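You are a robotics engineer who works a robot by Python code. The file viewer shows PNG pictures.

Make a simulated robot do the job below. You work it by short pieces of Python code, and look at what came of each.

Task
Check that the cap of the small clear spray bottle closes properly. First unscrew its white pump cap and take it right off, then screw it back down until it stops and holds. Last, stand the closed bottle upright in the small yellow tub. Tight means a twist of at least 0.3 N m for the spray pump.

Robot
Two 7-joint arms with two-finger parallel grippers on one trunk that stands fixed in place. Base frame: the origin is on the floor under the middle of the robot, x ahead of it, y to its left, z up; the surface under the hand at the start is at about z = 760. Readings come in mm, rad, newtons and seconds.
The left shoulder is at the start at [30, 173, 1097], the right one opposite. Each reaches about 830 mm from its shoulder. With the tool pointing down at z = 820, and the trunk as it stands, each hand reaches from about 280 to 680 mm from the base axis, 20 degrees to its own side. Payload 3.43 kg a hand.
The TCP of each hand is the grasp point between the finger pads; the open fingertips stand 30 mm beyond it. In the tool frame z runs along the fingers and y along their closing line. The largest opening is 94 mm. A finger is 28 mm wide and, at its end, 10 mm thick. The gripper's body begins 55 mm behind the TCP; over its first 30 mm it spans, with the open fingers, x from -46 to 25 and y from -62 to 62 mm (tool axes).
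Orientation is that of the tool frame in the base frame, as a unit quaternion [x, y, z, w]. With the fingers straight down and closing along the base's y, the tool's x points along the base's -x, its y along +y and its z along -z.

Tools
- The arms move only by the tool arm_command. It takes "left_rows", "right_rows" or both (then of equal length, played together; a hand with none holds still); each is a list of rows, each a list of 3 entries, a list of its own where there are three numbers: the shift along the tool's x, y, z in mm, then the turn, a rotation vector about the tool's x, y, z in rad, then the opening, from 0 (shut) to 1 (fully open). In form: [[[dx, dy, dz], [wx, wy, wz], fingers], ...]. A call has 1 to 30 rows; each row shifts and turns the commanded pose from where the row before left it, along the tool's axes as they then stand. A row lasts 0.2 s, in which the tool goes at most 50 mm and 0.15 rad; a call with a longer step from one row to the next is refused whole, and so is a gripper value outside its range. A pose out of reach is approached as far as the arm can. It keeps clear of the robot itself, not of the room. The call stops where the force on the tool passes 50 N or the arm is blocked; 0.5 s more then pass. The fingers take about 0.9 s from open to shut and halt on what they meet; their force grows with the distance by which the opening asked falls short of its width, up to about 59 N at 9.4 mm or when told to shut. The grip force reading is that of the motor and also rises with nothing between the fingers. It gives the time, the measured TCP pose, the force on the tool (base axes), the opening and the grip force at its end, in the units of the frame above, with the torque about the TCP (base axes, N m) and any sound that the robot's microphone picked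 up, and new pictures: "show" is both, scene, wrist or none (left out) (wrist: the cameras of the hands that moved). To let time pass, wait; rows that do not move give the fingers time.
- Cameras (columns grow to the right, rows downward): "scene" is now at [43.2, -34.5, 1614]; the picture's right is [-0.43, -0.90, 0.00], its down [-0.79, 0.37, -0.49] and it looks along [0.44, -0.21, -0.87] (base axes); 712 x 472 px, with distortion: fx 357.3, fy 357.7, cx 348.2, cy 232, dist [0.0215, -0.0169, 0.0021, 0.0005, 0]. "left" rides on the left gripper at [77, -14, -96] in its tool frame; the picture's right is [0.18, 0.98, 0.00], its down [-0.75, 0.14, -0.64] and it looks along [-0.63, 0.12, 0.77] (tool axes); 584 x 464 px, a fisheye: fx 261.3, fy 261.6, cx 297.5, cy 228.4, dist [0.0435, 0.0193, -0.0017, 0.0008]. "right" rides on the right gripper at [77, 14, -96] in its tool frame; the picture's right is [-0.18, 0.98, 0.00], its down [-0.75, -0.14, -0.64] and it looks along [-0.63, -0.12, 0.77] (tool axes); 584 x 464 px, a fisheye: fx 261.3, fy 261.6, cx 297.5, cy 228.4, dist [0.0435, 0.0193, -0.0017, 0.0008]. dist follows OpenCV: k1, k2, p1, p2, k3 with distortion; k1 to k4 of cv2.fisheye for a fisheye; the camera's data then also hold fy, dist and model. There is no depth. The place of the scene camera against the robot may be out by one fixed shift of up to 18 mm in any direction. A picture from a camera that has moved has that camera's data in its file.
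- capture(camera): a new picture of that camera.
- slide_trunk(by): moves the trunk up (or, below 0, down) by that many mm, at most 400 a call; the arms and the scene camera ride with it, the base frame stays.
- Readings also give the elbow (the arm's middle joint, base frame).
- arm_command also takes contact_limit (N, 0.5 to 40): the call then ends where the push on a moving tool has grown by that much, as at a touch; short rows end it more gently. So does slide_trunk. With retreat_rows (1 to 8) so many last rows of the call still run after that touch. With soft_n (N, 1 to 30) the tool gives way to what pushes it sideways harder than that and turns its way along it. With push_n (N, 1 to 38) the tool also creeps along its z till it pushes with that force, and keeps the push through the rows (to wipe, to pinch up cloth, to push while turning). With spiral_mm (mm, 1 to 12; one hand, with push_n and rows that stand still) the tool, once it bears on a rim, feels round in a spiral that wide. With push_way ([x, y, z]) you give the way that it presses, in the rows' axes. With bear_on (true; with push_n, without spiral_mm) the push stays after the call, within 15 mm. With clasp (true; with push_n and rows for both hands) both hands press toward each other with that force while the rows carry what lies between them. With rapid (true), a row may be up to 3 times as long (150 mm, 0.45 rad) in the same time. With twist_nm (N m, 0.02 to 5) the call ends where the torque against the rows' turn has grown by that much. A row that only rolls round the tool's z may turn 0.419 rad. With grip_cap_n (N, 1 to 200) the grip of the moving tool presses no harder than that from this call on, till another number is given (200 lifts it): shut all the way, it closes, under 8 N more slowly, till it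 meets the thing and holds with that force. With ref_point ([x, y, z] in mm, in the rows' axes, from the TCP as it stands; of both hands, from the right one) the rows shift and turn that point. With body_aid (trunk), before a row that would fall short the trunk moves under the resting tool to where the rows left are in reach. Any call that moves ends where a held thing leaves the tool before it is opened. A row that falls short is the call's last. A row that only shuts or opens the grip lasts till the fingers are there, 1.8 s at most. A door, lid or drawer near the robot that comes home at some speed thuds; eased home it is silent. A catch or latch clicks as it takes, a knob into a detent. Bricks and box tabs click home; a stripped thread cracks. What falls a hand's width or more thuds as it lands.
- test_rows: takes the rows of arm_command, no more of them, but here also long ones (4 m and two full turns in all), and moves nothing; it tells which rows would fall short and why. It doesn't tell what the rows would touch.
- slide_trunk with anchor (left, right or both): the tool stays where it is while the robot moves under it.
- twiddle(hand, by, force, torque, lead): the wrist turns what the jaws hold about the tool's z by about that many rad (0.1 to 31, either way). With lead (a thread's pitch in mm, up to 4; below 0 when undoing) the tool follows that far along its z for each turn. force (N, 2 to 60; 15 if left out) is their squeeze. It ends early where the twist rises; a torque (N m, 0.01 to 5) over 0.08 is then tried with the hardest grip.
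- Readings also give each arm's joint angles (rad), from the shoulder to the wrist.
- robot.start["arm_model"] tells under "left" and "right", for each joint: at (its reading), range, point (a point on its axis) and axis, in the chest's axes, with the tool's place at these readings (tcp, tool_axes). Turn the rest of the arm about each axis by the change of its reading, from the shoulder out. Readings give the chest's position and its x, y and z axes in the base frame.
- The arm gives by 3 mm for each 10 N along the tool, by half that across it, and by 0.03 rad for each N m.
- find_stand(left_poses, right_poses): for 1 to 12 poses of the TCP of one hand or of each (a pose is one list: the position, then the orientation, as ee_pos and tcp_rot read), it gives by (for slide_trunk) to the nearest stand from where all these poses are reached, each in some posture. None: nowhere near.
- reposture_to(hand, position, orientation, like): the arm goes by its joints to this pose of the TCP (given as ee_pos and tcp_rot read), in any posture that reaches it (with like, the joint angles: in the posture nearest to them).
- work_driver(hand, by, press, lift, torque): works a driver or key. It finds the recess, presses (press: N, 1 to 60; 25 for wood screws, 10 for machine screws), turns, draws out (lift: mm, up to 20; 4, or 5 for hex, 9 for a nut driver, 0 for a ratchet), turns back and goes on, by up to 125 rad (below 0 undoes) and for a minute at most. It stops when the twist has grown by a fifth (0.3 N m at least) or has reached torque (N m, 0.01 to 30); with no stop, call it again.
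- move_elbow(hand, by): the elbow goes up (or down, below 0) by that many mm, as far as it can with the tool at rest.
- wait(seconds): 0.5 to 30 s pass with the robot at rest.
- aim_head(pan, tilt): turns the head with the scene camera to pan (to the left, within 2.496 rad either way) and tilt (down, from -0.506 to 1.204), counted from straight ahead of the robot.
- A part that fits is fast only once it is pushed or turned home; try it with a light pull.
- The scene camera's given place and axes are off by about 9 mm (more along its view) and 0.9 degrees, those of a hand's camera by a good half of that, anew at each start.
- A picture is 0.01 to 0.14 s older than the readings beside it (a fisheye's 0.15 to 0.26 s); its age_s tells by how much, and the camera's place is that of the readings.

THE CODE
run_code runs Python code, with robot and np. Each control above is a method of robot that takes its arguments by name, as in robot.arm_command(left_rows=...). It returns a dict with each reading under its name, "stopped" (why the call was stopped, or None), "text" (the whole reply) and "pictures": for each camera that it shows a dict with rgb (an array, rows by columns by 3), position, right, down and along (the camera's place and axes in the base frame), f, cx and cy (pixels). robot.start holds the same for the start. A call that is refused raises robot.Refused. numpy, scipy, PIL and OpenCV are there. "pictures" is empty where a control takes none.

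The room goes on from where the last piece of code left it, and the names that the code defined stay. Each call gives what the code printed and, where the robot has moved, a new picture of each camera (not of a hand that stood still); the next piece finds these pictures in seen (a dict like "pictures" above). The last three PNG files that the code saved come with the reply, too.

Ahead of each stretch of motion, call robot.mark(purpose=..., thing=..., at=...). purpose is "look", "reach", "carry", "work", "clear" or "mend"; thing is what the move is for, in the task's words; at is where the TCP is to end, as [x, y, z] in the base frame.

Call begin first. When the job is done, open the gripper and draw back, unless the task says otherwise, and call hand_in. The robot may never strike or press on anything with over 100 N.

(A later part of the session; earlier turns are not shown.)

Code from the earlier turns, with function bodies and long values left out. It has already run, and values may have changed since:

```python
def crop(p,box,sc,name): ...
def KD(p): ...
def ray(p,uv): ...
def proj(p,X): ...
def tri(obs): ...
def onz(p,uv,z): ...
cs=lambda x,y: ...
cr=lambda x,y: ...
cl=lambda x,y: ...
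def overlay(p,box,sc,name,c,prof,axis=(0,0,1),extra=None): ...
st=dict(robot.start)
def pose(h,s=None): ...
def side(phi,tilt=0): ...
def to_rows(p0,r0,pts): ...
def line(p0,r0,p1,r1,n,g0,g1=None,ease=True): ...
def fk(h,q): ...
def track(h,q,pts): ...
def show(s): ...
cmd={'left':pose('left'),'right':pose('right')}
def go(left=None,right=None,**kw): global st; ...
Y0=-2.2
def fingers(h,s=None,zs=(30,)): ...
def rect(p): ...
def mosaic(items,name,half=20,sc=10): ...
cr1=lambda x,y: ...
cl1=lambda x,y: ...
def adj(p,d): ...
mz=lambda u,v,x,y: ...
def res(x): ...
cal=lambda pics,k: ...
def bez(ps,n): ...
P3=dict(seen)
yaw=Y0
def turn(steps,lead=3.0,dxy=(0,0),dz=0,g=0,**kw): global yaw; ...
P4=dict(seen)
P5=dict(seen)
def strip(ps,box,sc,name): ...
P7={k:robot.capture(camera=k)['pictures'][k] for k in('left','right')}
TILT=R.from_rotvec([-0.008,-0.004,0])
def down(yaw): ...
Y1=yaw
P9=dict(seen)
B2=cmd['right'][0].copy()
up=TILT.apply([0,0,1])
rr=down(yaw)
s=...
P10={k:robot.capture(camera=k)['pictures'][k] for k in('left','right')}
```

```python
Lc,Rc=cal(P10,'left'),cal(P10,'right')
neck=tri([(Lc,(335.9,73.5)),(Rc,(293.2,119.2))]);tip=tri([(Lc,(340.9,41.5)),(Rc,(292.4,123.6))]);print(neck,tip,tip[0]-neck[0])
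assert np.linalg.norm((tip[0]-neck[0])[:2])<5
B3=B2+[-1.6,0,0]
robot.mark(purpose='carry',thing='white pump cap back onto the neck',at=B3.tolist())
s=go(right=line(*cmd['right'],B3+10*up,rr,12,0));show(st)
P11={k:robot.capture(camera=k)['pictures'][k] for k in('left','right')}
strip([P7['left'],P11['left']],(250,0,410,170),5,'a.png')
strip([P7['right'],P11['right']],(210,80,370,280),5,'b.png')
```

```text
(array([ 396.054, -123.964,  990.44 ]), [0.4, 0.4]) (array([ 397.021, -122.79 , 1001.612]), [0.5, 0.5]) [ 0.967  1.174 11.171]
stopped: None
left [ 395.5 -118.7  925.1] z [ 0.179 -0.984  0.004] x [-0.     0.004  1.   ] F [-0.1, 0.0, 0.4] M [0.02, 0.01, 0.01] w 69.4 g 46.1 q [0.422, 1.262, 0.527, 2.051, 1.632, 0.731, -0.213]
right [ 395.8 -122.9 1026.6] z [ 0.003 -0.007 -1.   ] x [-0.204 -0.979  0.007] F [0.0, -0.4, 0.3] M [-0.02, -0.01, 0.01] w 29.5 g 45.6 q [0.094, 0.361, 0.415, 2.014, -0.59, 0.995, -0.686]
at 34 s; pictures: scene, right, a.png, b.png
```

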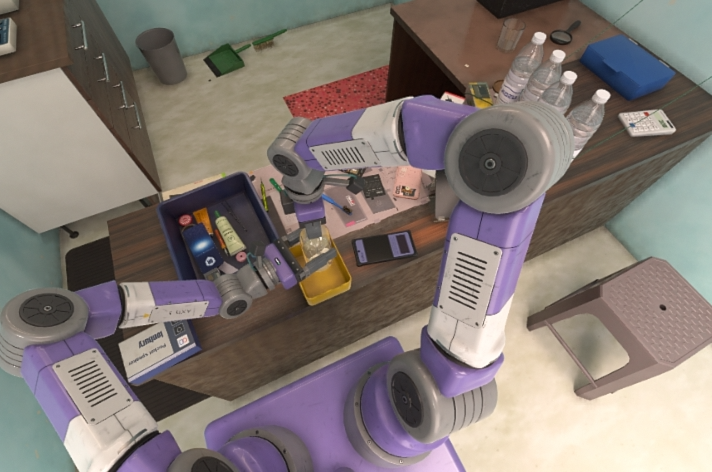

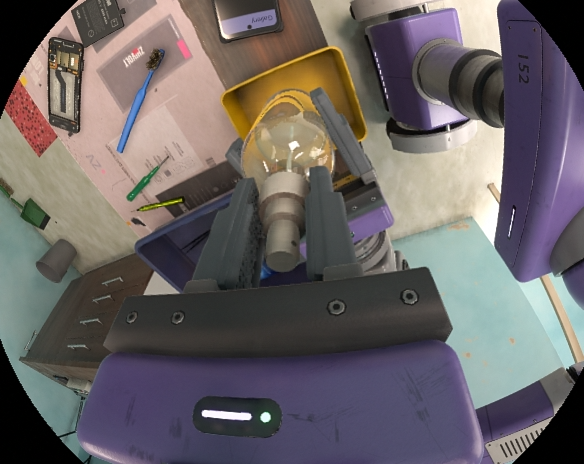

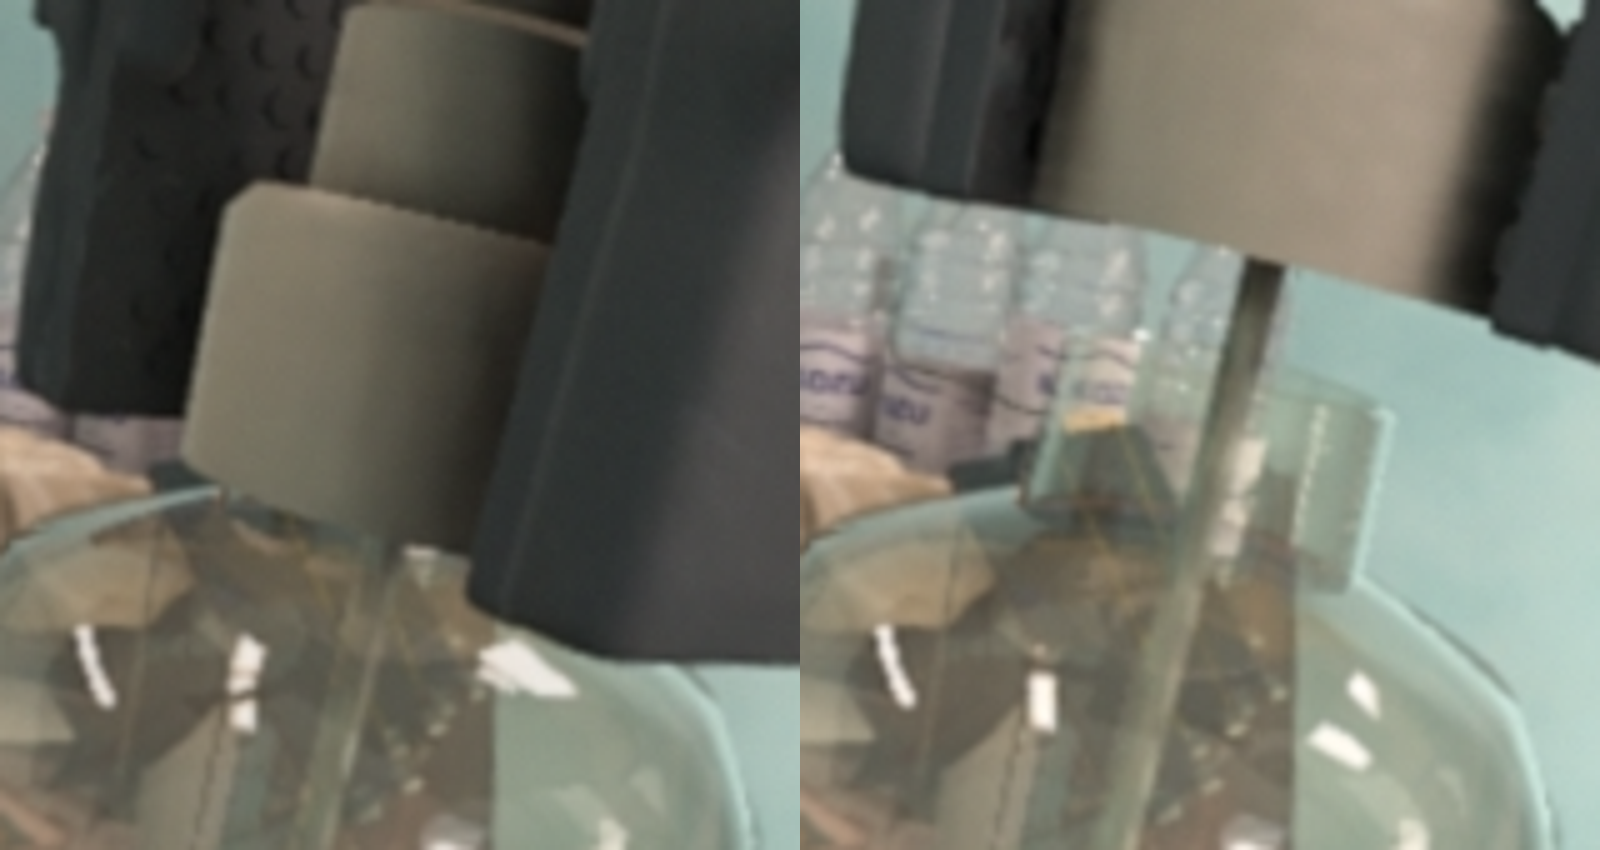

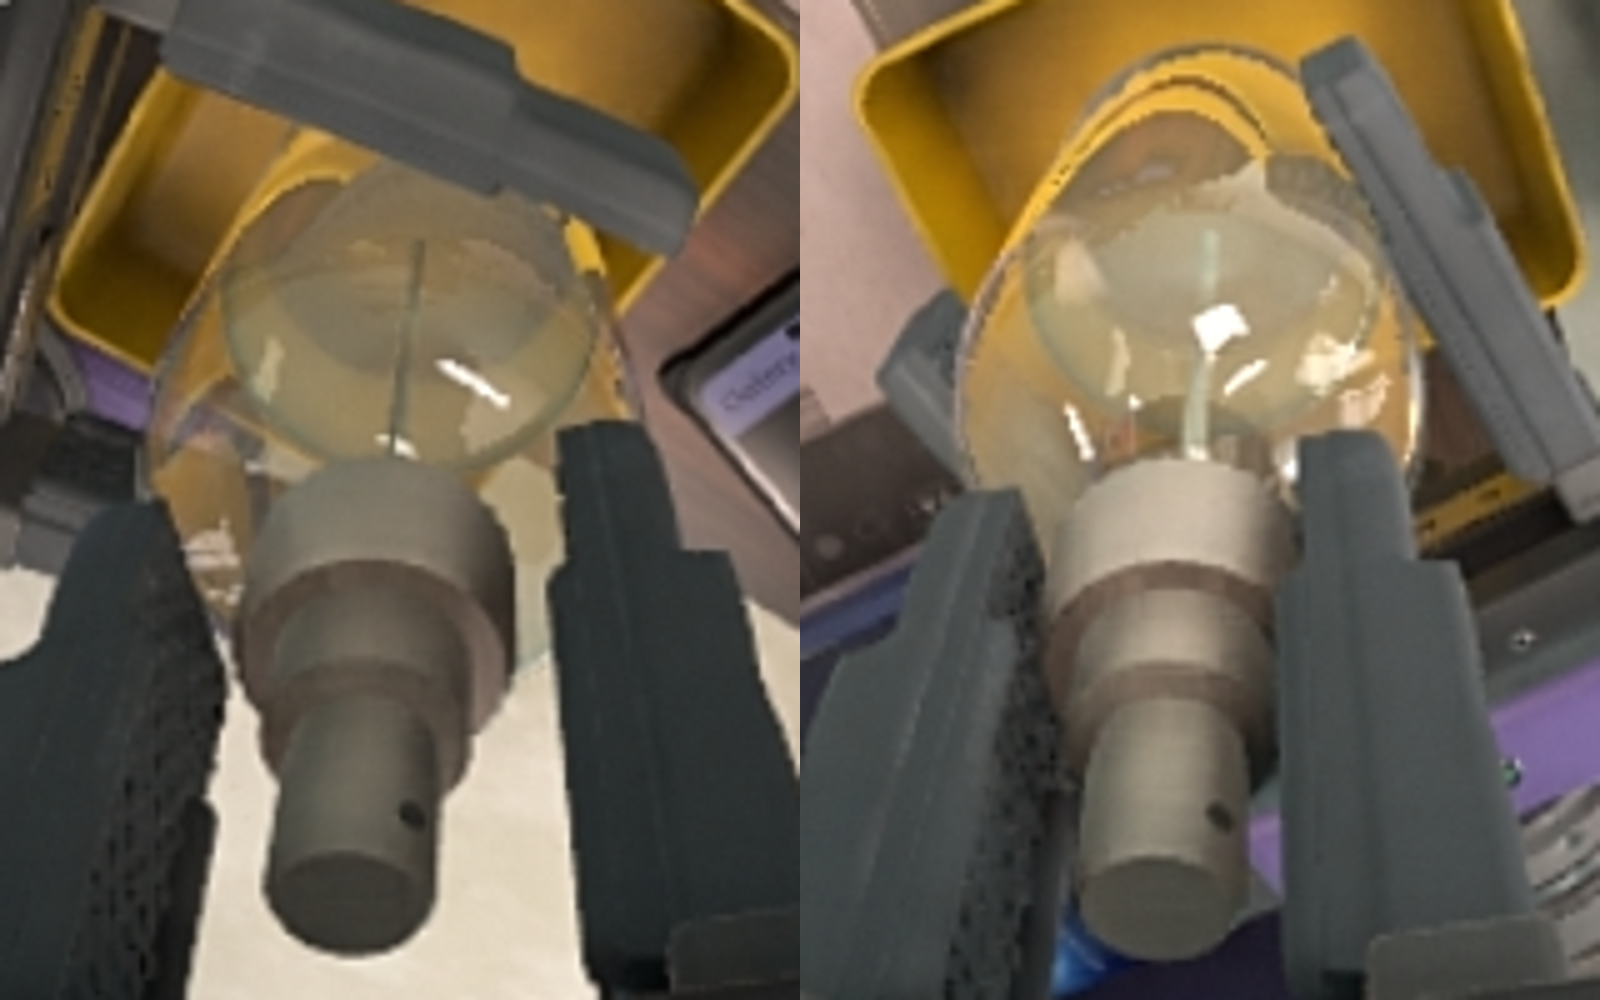

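```python
B4=B3+[0.2,-0.4,-4.5]
robot.mark(purpose='carry',thing='white pump cap onto the thread',at=B4.tolist())
s=go(right=line(*cmd['right'],B4,rr,8,0),contact_limit=5);show(st);print(s['text']);print(cmd['right'][0])
P12={k:robot.capture(camera=k)['pictures'][k] for k in('left','right')}
strip([P7['left'],P12['left']],(250,0,410,170),5,'a.png')
```

```text
stopped: None
left [ 395.  -118.6  924.9] z [ 0.175 -0.985  0.004] x [-0.     0.004  1.   ] F [-2.2, 0.4, 0.4] M [0.05, 0.05, 0.03] w 69.4 g 46.9 q [0.422, 1.262, 0.525, 2.051, 1.632, 0.731, -0.215]
right [ 394.3 -122.2 1015.5] z [ 0.005 -0.009 -1.   ] x [-0.198 -0.98   0.008] F [1.2, 1.0, 0.3] M [-0.05, -0.08, 0.05] w 29.5 g 45.7 q [0.094, 0.379, 0.403, 2.035, -0.614, 0.956, -0.668]
clock: 35.8
left_ee_pos: [395.0, -118.6, 924.9]
left_tcp_rot: [0.541, -0.453, 0.543, 0.455]
left_force: [-2.2, 0.4, 0.4]
left_moment: [0.05, 0.05, 0.03]
left_grip_width: 69.4
left_grip_force: 46.9
left_joint angles: [0.422, 1.262, 0.525, 2.051, 1.632, 0.731, -0.215]
left_elbow: [326.6, 302.4, 1127.9]
right_ee_pos: [394.3, -122.2, 1015.5]
right_tcp_rot: [-0.633, 0.774, -0.005, -0.001]
right_force: [1.2, 1.0, 0.3]
right_moment: [-0.05, -0.08, 0.05]
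right_grip_width: 29.5
right_grip_force: 45.7
right_joint angles: [0.094, 0.379, 0.403, 2.035, -0.614, 0.956, -0.668]
right_elbow: [180.1, -272.1, 1367.9]
right joints allow a turn about the tool's z of: [5.236, -2.793]
trunk travel left (down, up): [-214.0, 196.0]
chest position: [-1.2, 0.0, 1097.6]
chest axes: [[1.0, 0.0, 0.0], [0.0, 1.0, 0.0], [0.0, 0.0, 1.0]]
head pan, tilt: [-0.44, 1.059]
[ 396.1   -123.5   1015.539]
at 37 s; pictures: scene, right, left, a.png
```

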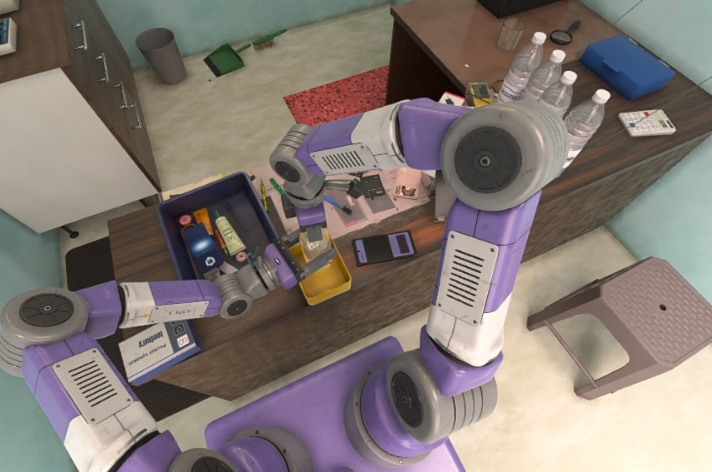

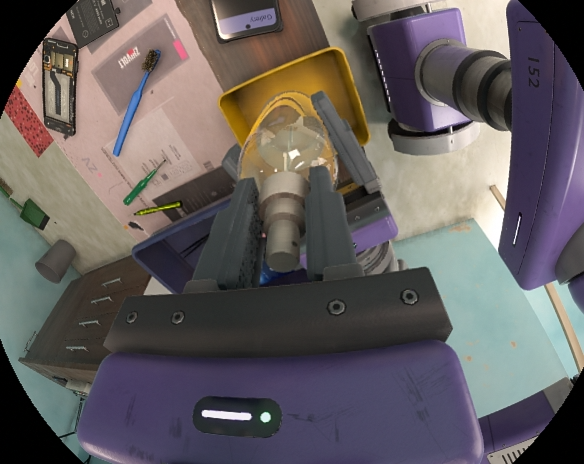

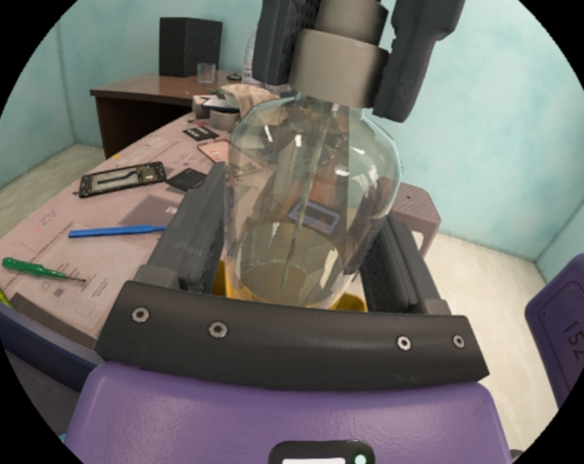

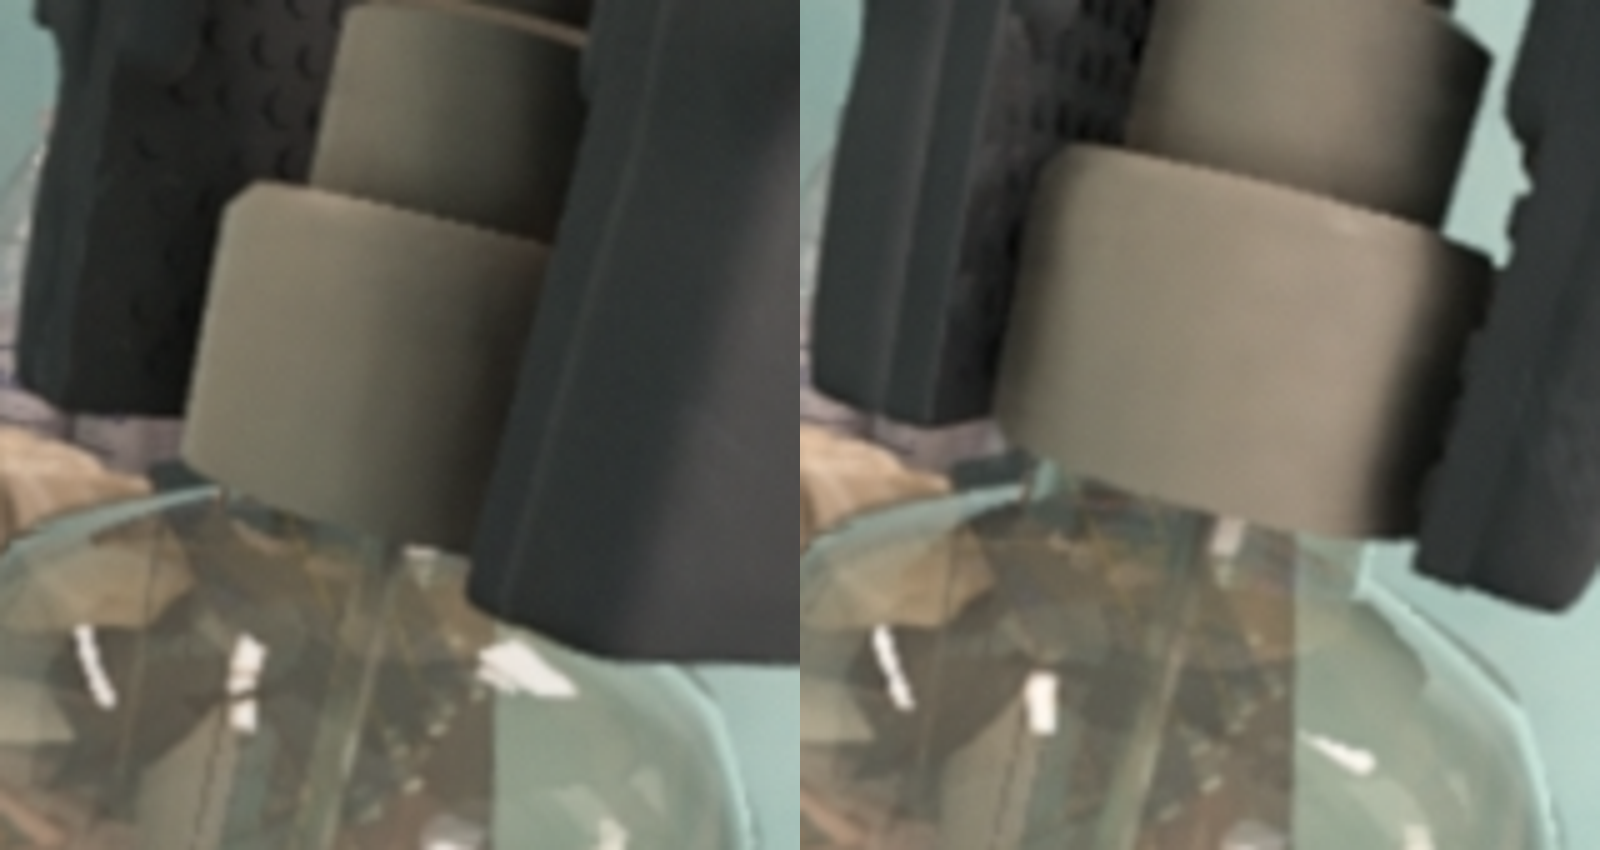

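```python
Y2=yaw
robot.mark(purpose='work',thing='screw the white pump cap back down',at=(B4+[0,0,-5]).tolist())
s=turn([-.15,-.3,-.35,-.35,-.35,-.3],lead=4,dz=-2.2,dxy=(.8,0),twist_nm=0.25);print(s['text']);show(st);print(yaw-Y2,cmd['right'][0])
if not s['stopped'] and abs(st['right_force'][2])<10 and abs(st['right_moment'][2])<.15:
    s=turn([-.3,-.4,-.4,-.4,-.4,-.4,-.25],lead=4,twist_nm=0.25);print(s['text']);show(st);print(yaw-Y2,cmd['right'][0])
P13={k:robot.capture(camera=k)['pictures'][k] for k in('left','right')}
strip([P7['left'],P13['left']],(250,0,410,170),5,'a.png')
```

```text
clock: 39.4
left_ee_pos: [395.2, -120.2, 924.5]
left_tcp_rot: [0.545, -0.452, 0.539, 0.455]
left_force: [1.3, -0.7, -1.3]
left_moment: [0.17, 0.34, -0.03]
left_grip_width: 69.4
left_grip_force: 46.1
left_joint angles: [0.419, 1.258, 0.527, 2.051, 1.635, 0.724, -0.202]
left_elbow: [326.7, 304.4, 1121.7]
right_ee_pos: [395.7, -122.0, 1012.7]
right_tcp_rot: [0.217, 0.976, -0.004, 0.004]
right_force: [-2.2, 0.1, 5.1]
right_moment: [-0.1, -0.17, 0.01]
right_grip_width: 29.5
right_grip_force: 45.6
right_joint angles: [-0.155, 0.361, 0.108, 2.035, -0.503, 0.902, 1.04]
right_elbow: [175.9, -248.5, 1378.7]
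right joints allow a turn about the tool's z of: [3.491, -4.538]
trunk travel left (down, up): [-214.0, 196.0]
chest position: [-1.1, -0.1, 1097.0]
chest axes: [[1.0, 0.0, -0.0001], [0.0, 1.0, 0.0001], [0.0001, -0.0001, 1.0]]
head pan, tilt: [-0.44, 1.059]
stopped: None
left [ 395.2 -120.2  924.5] z [ 0.176 -0.984 -0.004] x [ 0.009 -0.002  1.   ] F [1.3, -0.7, -1.3] M [0.17, 0.34, -0.03] w 69.4 g 46.1 q [0.419, 1.258, 0.527, 2.051, 1.635, 0.724, -0.202]
right [ 395.7 -122.  1012.7] z [ 0.006 -0.01  -1.   ] x [-0.906  0.424 -0.01 ] F [-2.2, 0.1, 5.1] M [-0.1, -0.17, 0.01] w 29.5 g 45.6 q [-0.155, 0.361, 0.108, 2.035, -0.503, 0.902, 1.04]
-1.7999999999999998 [ 396.9   -123.5   1012.193]
clock: 41.8
left_ee_pos: [394.9, -119.7, 924.6]
left_tcp_rot: [0.541, -0.454, 0.545, 0.451]
left_force: [-1.2, 0.0, -2.4]
left_moment: [0.09, -0.11, -0.02]
left_grip_width: 69.4
left_grip_force: 46.8
left_joint angles: [0.421, 1.262, 0.525, 2.049, 1.63, 0.731, -0.216]
left_elbow: [327.4, 301.9, 1122.5]
right_ee_pos: [396.3, -123.3, 1011.7]
right_tcp_rot: [0.997, 0.075, 0.004, 0.004]
right_force: [2.4, -0.2, 6.3]
right_moment: [-0.02, 0.03, 0.01]
right_grip_width: 29.5
right_grip_force: 45.7
right_joint angles: [-1.002, 0.545, -0.953, 2.033, 0.112, 0.812, 3.028]
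right_elbow: [152.3, -134.3, 1395.4]
right joints allow a turn about the tool's z of: [0.873, -6.283]
trunk travel left (down, up): [-214.0, 196.0]
chest position: [-1.1, -0.2, 1097.1]
chest axes: [[1.0, 0.0, -0.0001], [0.0, 1.0, 0.0002], [0.0001, -0.0002, 1.0]]
head pan, tilt: [-0.44, 1.059]
stopped: None
left [ 394.9 -119.7  924.6] z [ 0.18  -0.984  0.002] x [-0.007  0.     1.   ] F [-1.2, 0.0, -2.4] M [0.09, -0.11, -0.02] w 69.4 g 46.8 q [0.421, 1.262, 0.525, 2.049, 1.63, 0.731, -0.216]
right [ 396.3 -123.3 1011.7] z [ 0.009 -0.007 -1.   ] x [0.989 0.15  0.007] F [2.4, -0.2, 6.3] M [-0.02, 0.03, 0.01] w 29.5 g 45.7 q [-1.002, 0.545, -0.953, 2.033, 0.112, 0.812, 3.028]
-4.35 [ 396.9   -123.5   1010.569]
at 43 s; pictures: scene, right, left, a.png
```

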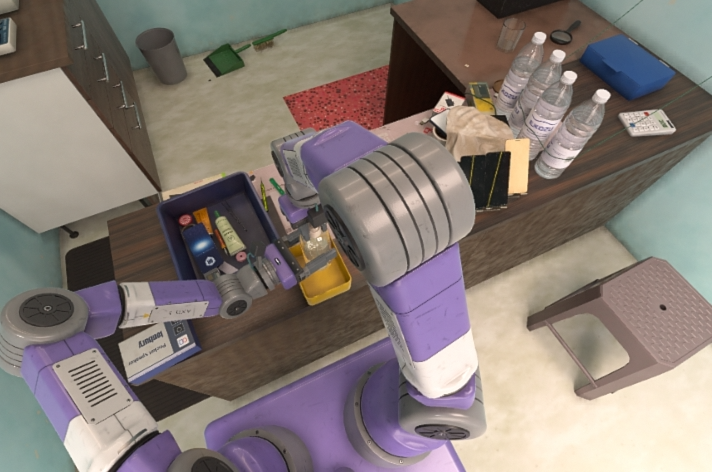

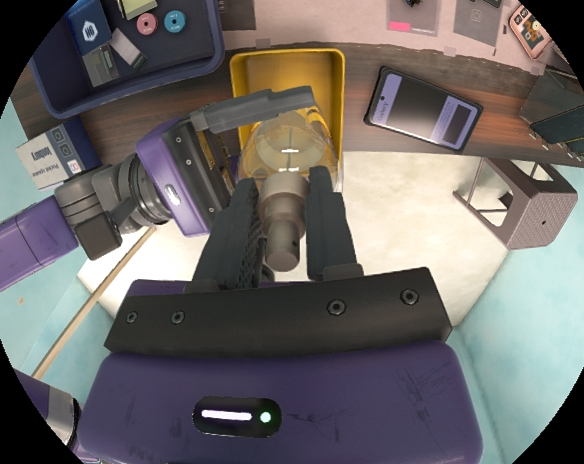

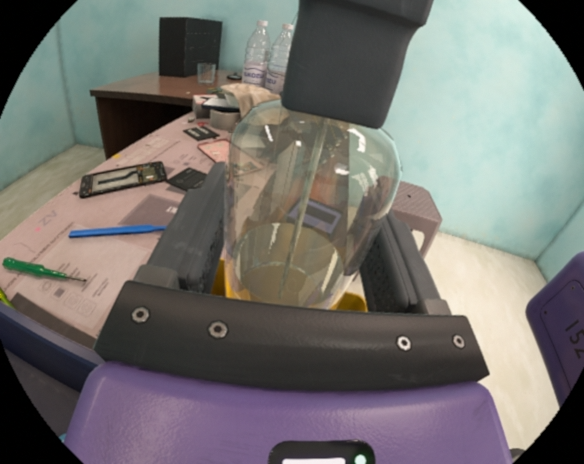

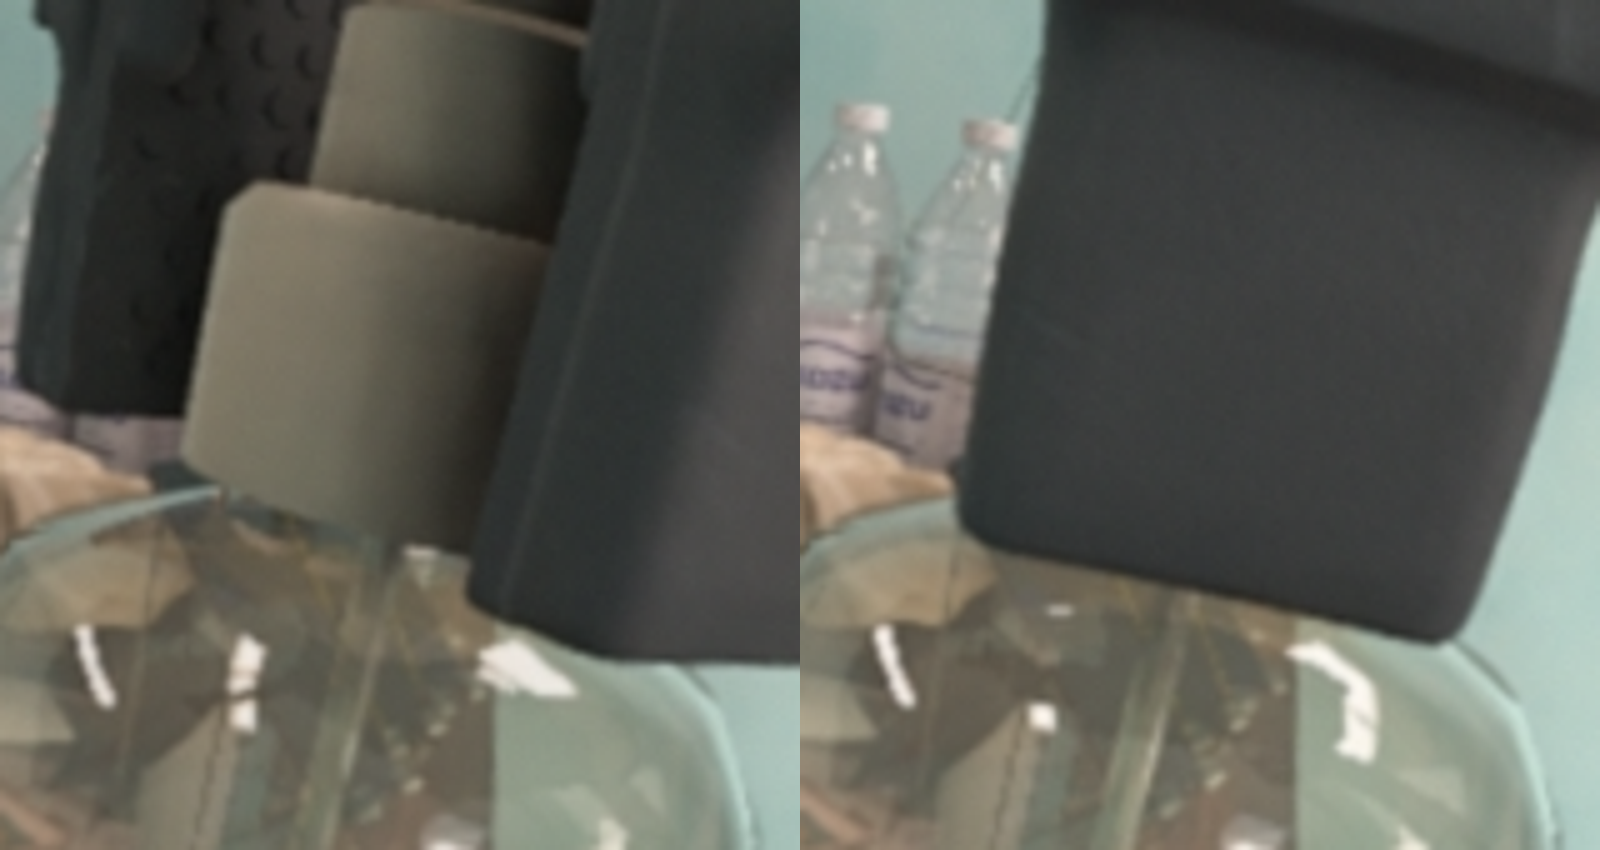

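```python
robot.mark(purpose='work',thing='screw the white pump cap down (wind back for a new grip)',at=cmd['right'][0].tolist())
go(right=[(*cmd['right'],0.45)])
s=turn([.2]+[.4]*14+[.3,.183],lead=0,dz=2.3,dxy=(.3,0),g=0.45);print(s['text']);show(st);print(yaw-Y0,cmd['right'][0])
P14={k:robot.capture(camera=k)['pictures'][k] for k in('left','right')}
strip([P13['left'],P14['left']],(220,0,440,320),3,'a.png')
strip([P7['right'],P14['right']],(210,90,370,290),5,'b.png')
```

```text
clock: 49.4
left_ee_pos: [395.2, -119.6, 925.2]
left_tcp_rot: [0.541, -0.453, 0.543, 0.455]
left_force: [0.1, 0.4, 0.0]
left_moment: [0.02, 0.02, 0.02]
left_grip_width: 69.4
left_grip_force: 46.6
left_joint angles: [0.422, 1.262, 0.527, 2.051, 1.632, 0.731, -0.213]
left_elbow: [327.4, 301.9, 1122.5]
right_ee_pos: [395.8, -124.2, 1011.3]
right_tcp_rot: [0.997, 0.081, 0.003, 0.004]
right_force: [-0.1, -0.1, -1.1]
right_moment: [0.02, 0.01, -0.03]
right_grip_width: 42.9
right_grip_force: 0.1
right_joint angles: [0.042, 0.382, 0.339, 2.035, -0.595, 0.937, -2.62]
right_elbow: [181.5, -267.4, 1367.8]
right joints allow a turn about the tool's z of: [6.283, -0.873]
trunk travel left (down, up): [-214.0, 196.0]
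chest position: [-1.1, -0.1, 1097.1]
chest axes: [[1.0, 0.0, -0.0001], [0.0, 1.0, 0.0001], [0.0001, -0.0001, 1.0]]
head pan, tilt: [-0.44, 1.059]
stopped: None
left [ 395.2 -119.6  925.2] z [ 0.175 -0.985  0.004] x [-0.     0.004  1.   ] F [0.1, 0.4, 0.0] M [0.02, 0.02, 0.02] w 69.4 g 46.6 q [0.422, 1.262, 0.527, 2.051, 1.632, 0.731, -0.213]
right [ 395.8 -124.2 1011.3] z [ 0.007 -0.007 -1.   ] x [0.987 0.161 0.005] F [-0.1, -0.1, -1.1] M [0.02, 0.01, -0.03] w 42.9 g 0.1 q [0.042, 0.382, 0.339, 2.035, -0.595, 0.937, -2.62]
5.5 [ 397.2   -123.5   1012.869]
at 50 s; pictures: scene, right, left, a.png, b.png
```

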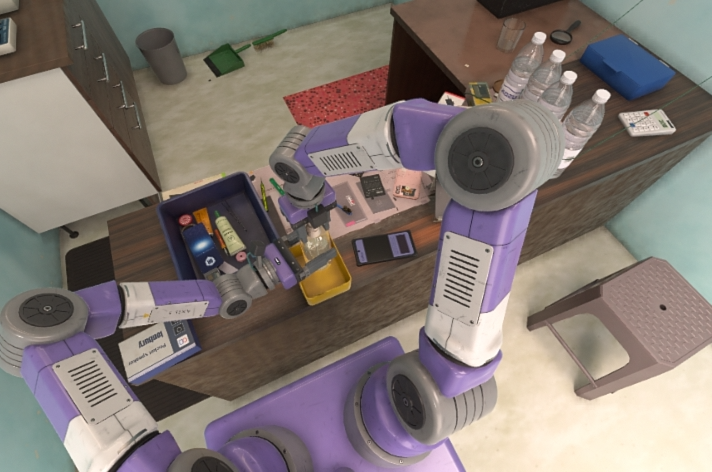

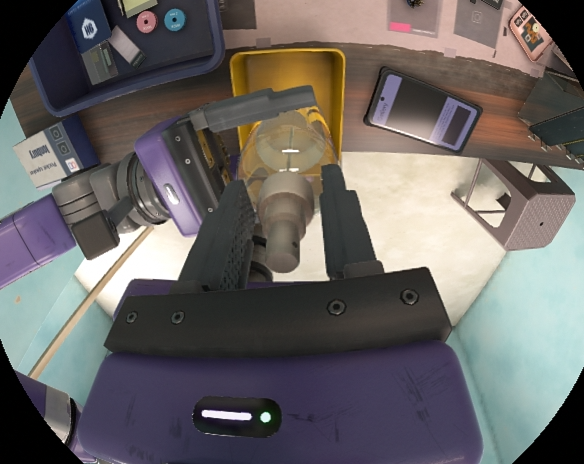

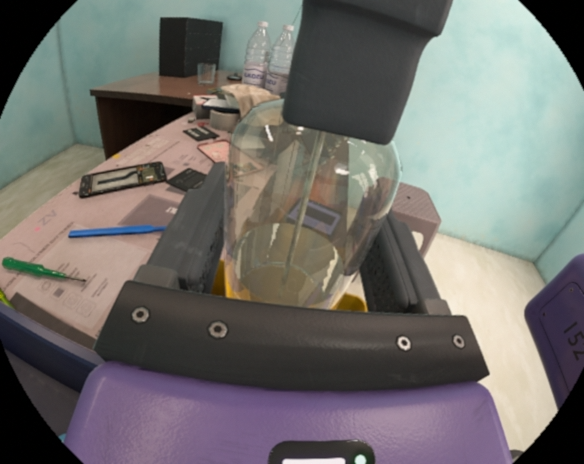

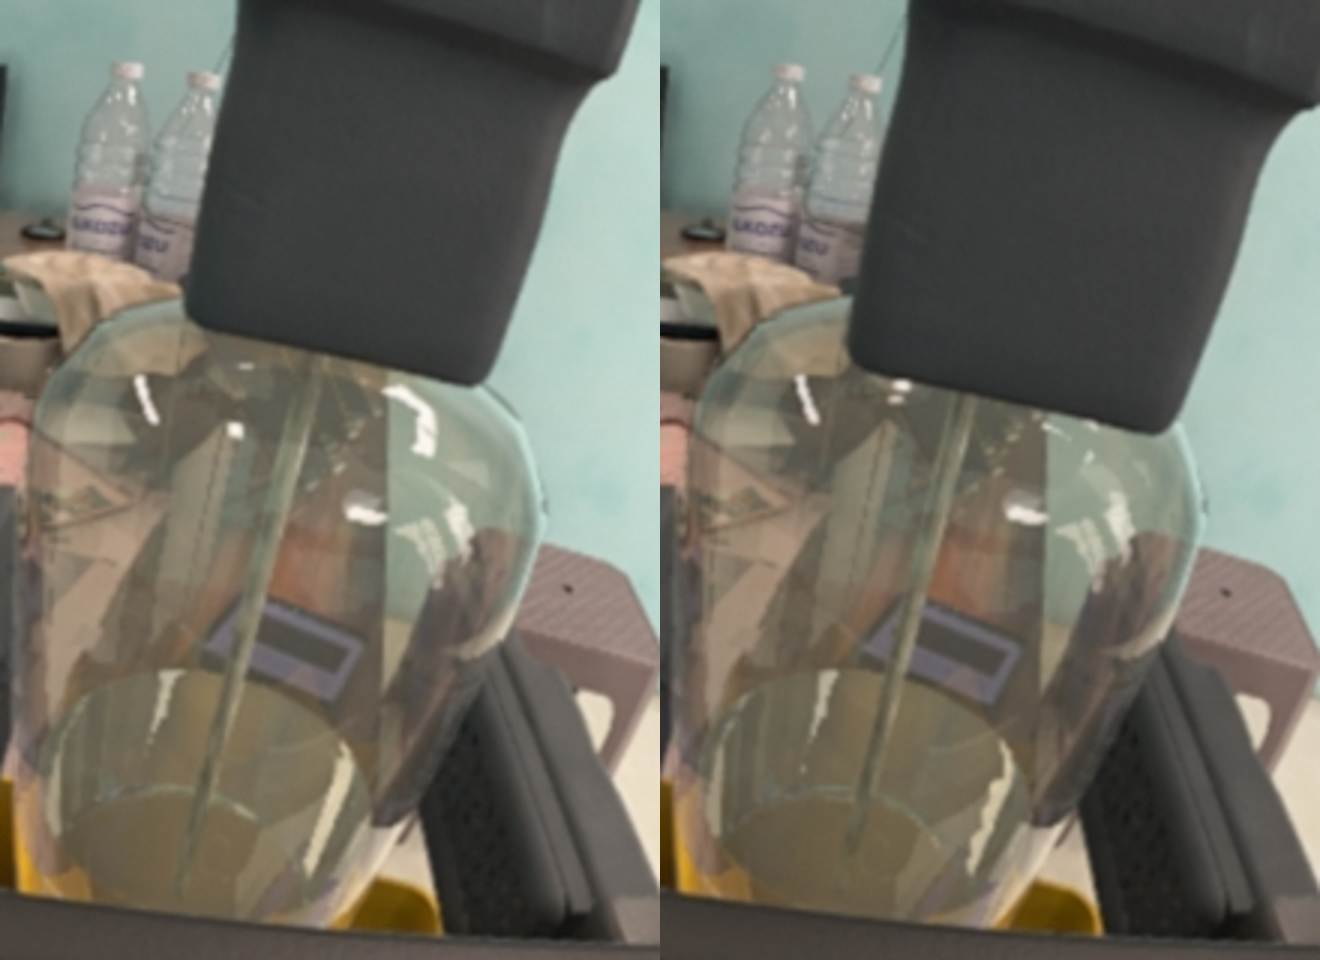

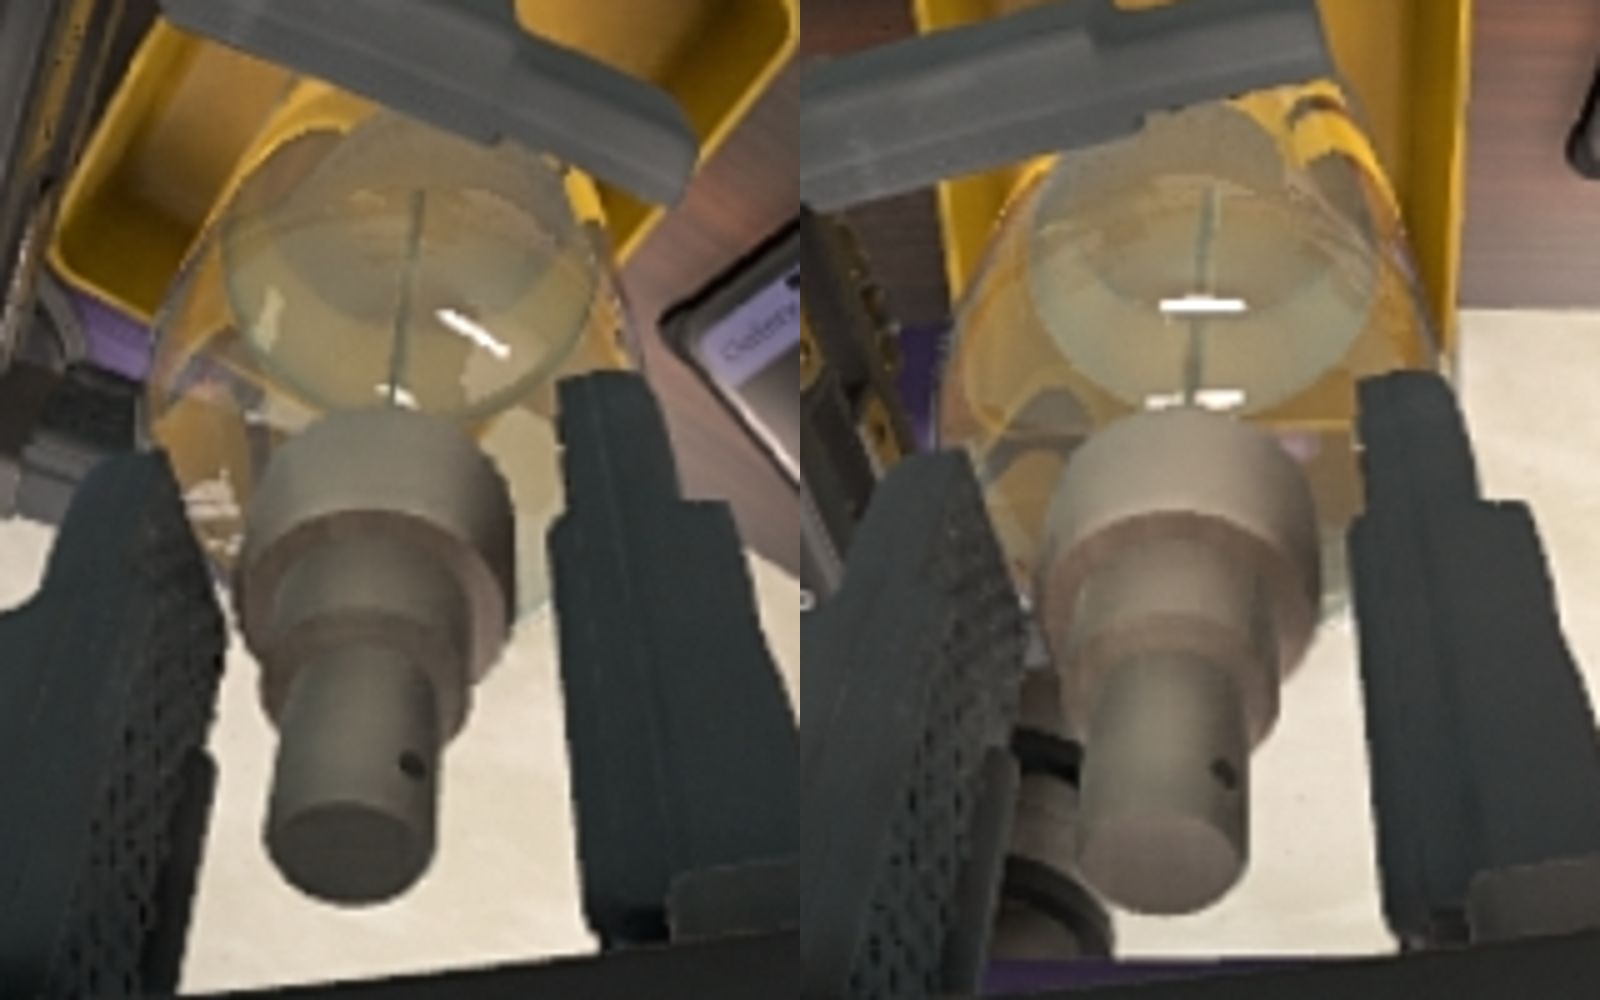

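```python
ls=[robot.capture(camera='left')['pictures']['left']['rgb'].astype(float) for i in range(3)]
avg={'rgb':np.mean(ls,0).astype(np.uint8)}
def enh(p): return {'rgb':np.clip((p['rgb'].astype(float)-55)*2.6,0,255).astype(np.uint8)}
strip([enh(P7['left']),enh(P13['left']),enh(avg)],(225,130,365,315),4,'a.png')
strip([P3['right'],P12['right'],P13['right'],P14['right']],(240,100,340,280),4,'b.png')
```

```text
at 50 s; pictures: a.png, b.png
```

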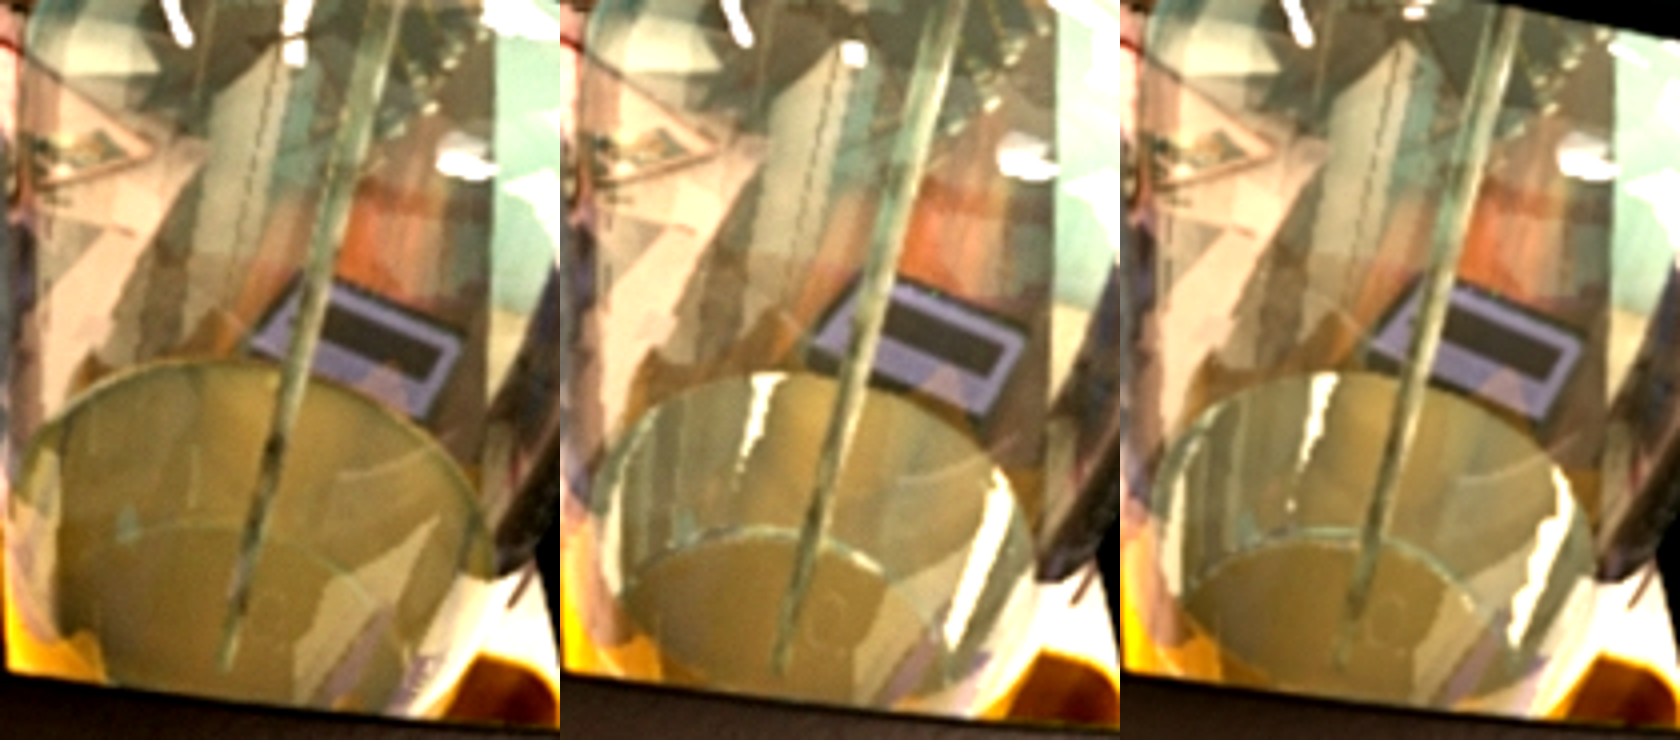

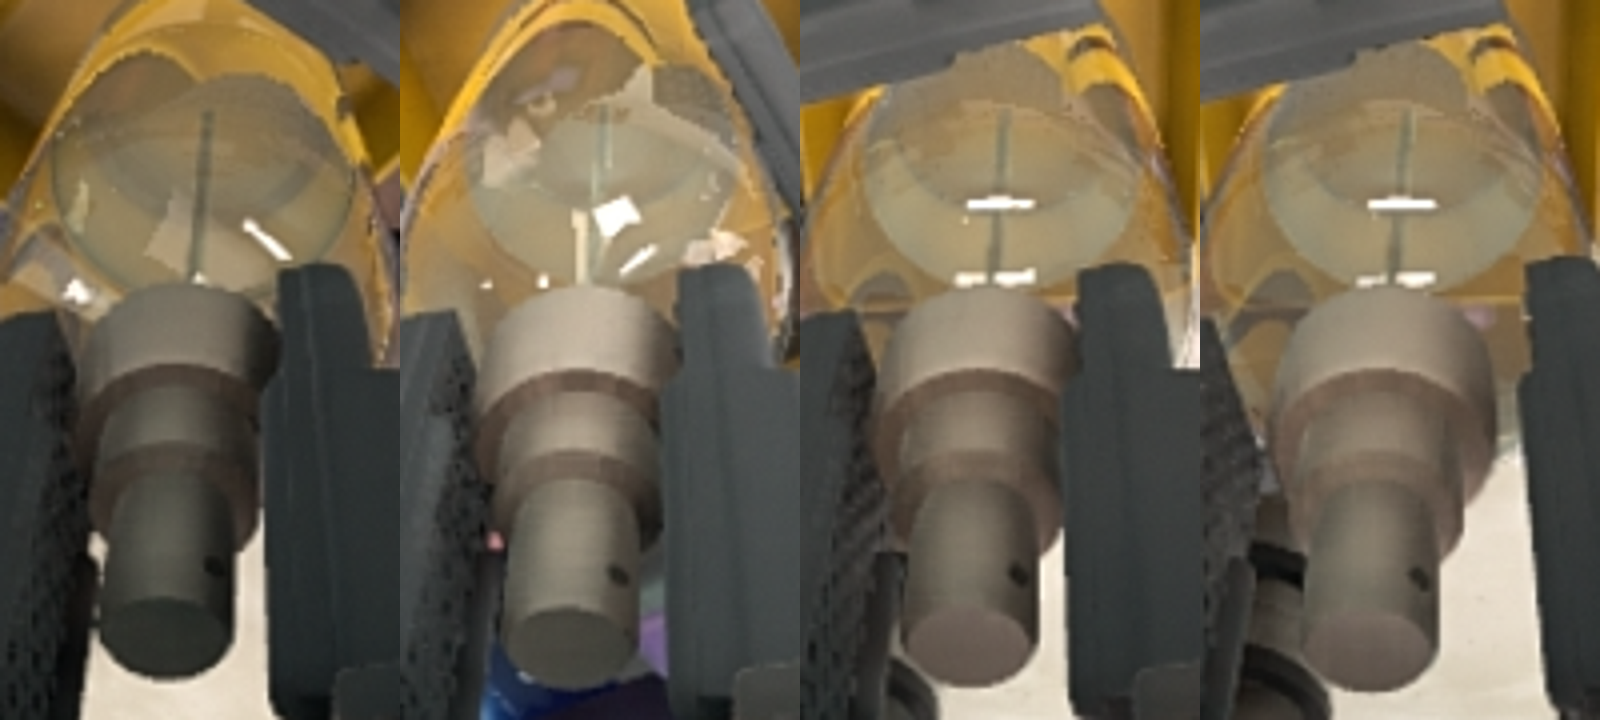

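```python
p=cmd['right'][0]+[0,-0.4,0.2]
robot.mark(purpose='work',thing='screw the white pump cap down until it stops',at=(p+[0,0,-3.5]).tolist())
go(right=[(p,down(yaw),0.41),(p,down(yaw),0)]);show(st)
Y3=yaw
s=turn([-.2]+[-.35]*8+[-.2,-.12],lead=3.5,dz=-0.5,twist_nm=0.2);show(st);print(yaw-Y3,cmd['right'][0])
if not s['stopped'] and abs(st['right_moment'][2])<.12:
    s=turn([-.085]*30,lead=3.5,twist_nm=0.16)
print(s['text']);show(st);print(yaw-Y3,cmd['right'][0])
```

```text
stopped: None
left [ 395.3 -119.6  925.2] z [ 0.177 -0.984  0.002] x [-0.     0.002  1.   ] F [0.1, -0.3, 0.6] M [0.02, 0.01, -0.06] w 69.4 g 46.6 q [0.421, 1.26, 0.527, 2.051, 1.634, 0.73, -0.213]
right [ 397.1 -123.7 1010.2] z [ 0.002 -0.006 -1.   ] x [0.987 0.161 0.002] F [0.3, 0.8, 0.4] M [0.02, 0.03, 0.0] w 30.0 g 45.7 q [0.044, 0.38, 0.337, 2.035, -0.593, 0.937, -2.621]
stopped: stopped in row 7 (right hand): the torque grew by the amount asked; the commanded pose is now the measured one
left [ 395.7 -121.   924.2] z [ 0.172 -0.985 -0.001] x [-0.003 -0.001  1.   ] F [-0.4, -0.5, 0.1] M [0.02, -0.02, 0.05] w 69.4 g 46.7 q [0.417, 1.258, 0.525, 2.047, 1.623, 0.728, -0.202]
right [ 395.2 -123.5 1008.4] z [ 0.006 -0.003 -1.   ] x [-0.025 -1.     0.003] F [0.1, 0.0, 0.0] M [0.04, 0.03, -0.04] w 29.5 g 45.8 q [-0.204, 0.363, 0.038, 2.04, -0.473, 0.878, -0.972]
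-1.7546915327914536 [ 395.2 -123.5 1008.4]
clock: 52.8
left_ee_pos: [395.7, -121.0, 924.2]
left_tcp_rot: [0.541, -0.456, 0.542, 0.454]
left_force: [-0.4, -0.5, 0.1]
left_moment: [0.02, -0.02, 0.05]
left_grip_width: 69.4
left_grip_force: 46.7
left_joint angles: [0.417, 1.258, 0.525, 2.047, 1.623, 0.728, -0.202]
left_elbow: [323.0, 303.3, 1124.4]
right_ee_pos: [395.2, -123.5, 1008.4]
right_tcp_rot: [-0.698, 0.716, -0.003, 0.001]
right_force: [0.1, 0.0, 0.0]
right_moment: [0.04, 0.03, -0.04]
right_grip_width: 29.5
right_grip_force: 45.8
right_joint angles: [-0.204, 0.363, 0.038, 2.04, -0.473, 0.878, -0.972]
right_elbow: [174.1, -243.2, 1380.8]
right joints allow a turn about the tool's z of: [5.411, -2.618]
trunk travel left (down, up): [-214.0, 196.0]
chest position: [-1.0, -0.2, 1097.1]
chest axes: [[1.0, 0.0, -0.0002], [0.0, 1.0, 0.0002], [0.0002, -0.0002, 1.0]]
head pan, tilt: [-0.44, 1.059]
stopped in row 7 (right hand): the torque grew by the amount asked; the commanded pose is now the measured one
stopped: stopped in row 7 (right hand): the torque grew by the amount asked; the commanded pose is now the measured one
left [ 395.7 -121.   924.2] z [ 0.172 -0.985 -0.001] x [-0.003 -0.001  1.   ] F [-0.4, -0.5, 0.1] M [0.02, -0.02, 0.05] w 69.4 g 46.7 q [0.417, 1.258, 0.525, 2.047, 1.623, 0.728, -0.202]
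right [ 395.2 -123.5 1008.4] z [ 0.006 -0.003 -1.   ] x [-0.025 -1.     0.003] F [0.1, 0.0, 0.0] M [0.04, 0.03, -0.04] w 29.5 g 45.8 q [-0.204, 0.363, 0.038, 2.04, -0.473, 0.878, -0.972]
-1.7546915327914536 [ 395.2 -123.5 1008.4]
at 53 s; pictures: scene, right, left
```

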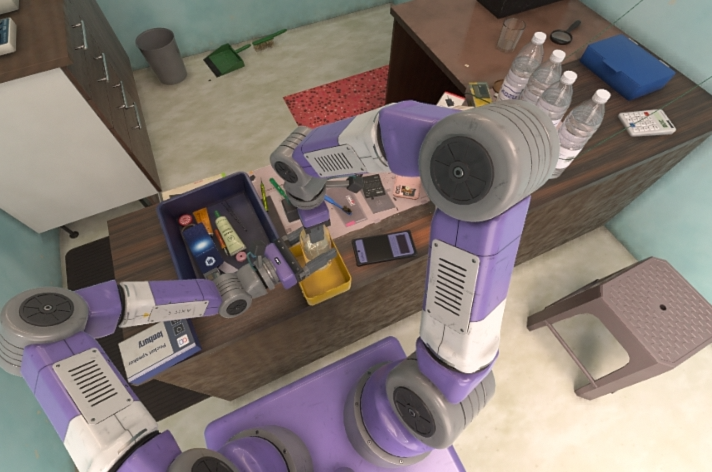

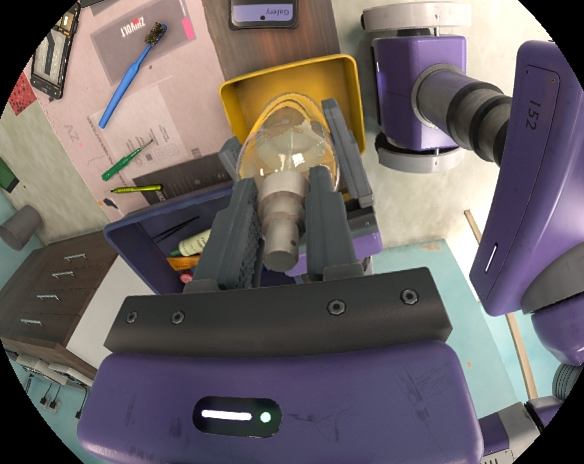

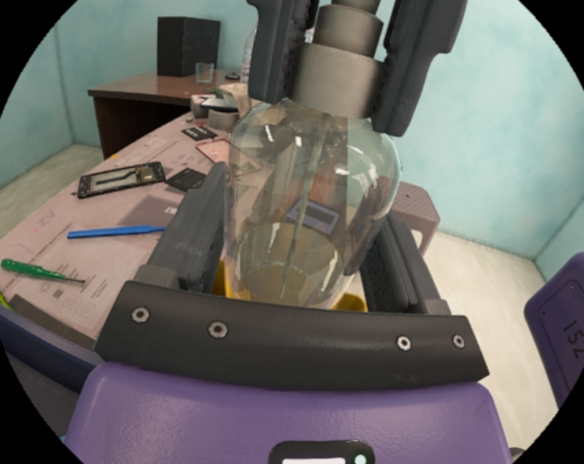

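```python
P15={k:robot.capture(camera=k)['pictures'][k] for k in('left','right')}
strip([P3['left'],P15['left']],(250,0,410,170),5,'a.png')
strip([P4['left'],P5['left']],(250,0,410,170),5,'c.png')
strip([P3['right'],P13['right'],P14['right'],P15['right']],(240,100,340,280),4,'b.png')
```

```text
at 54 s; pictures: a.png, c.png, b.png
```

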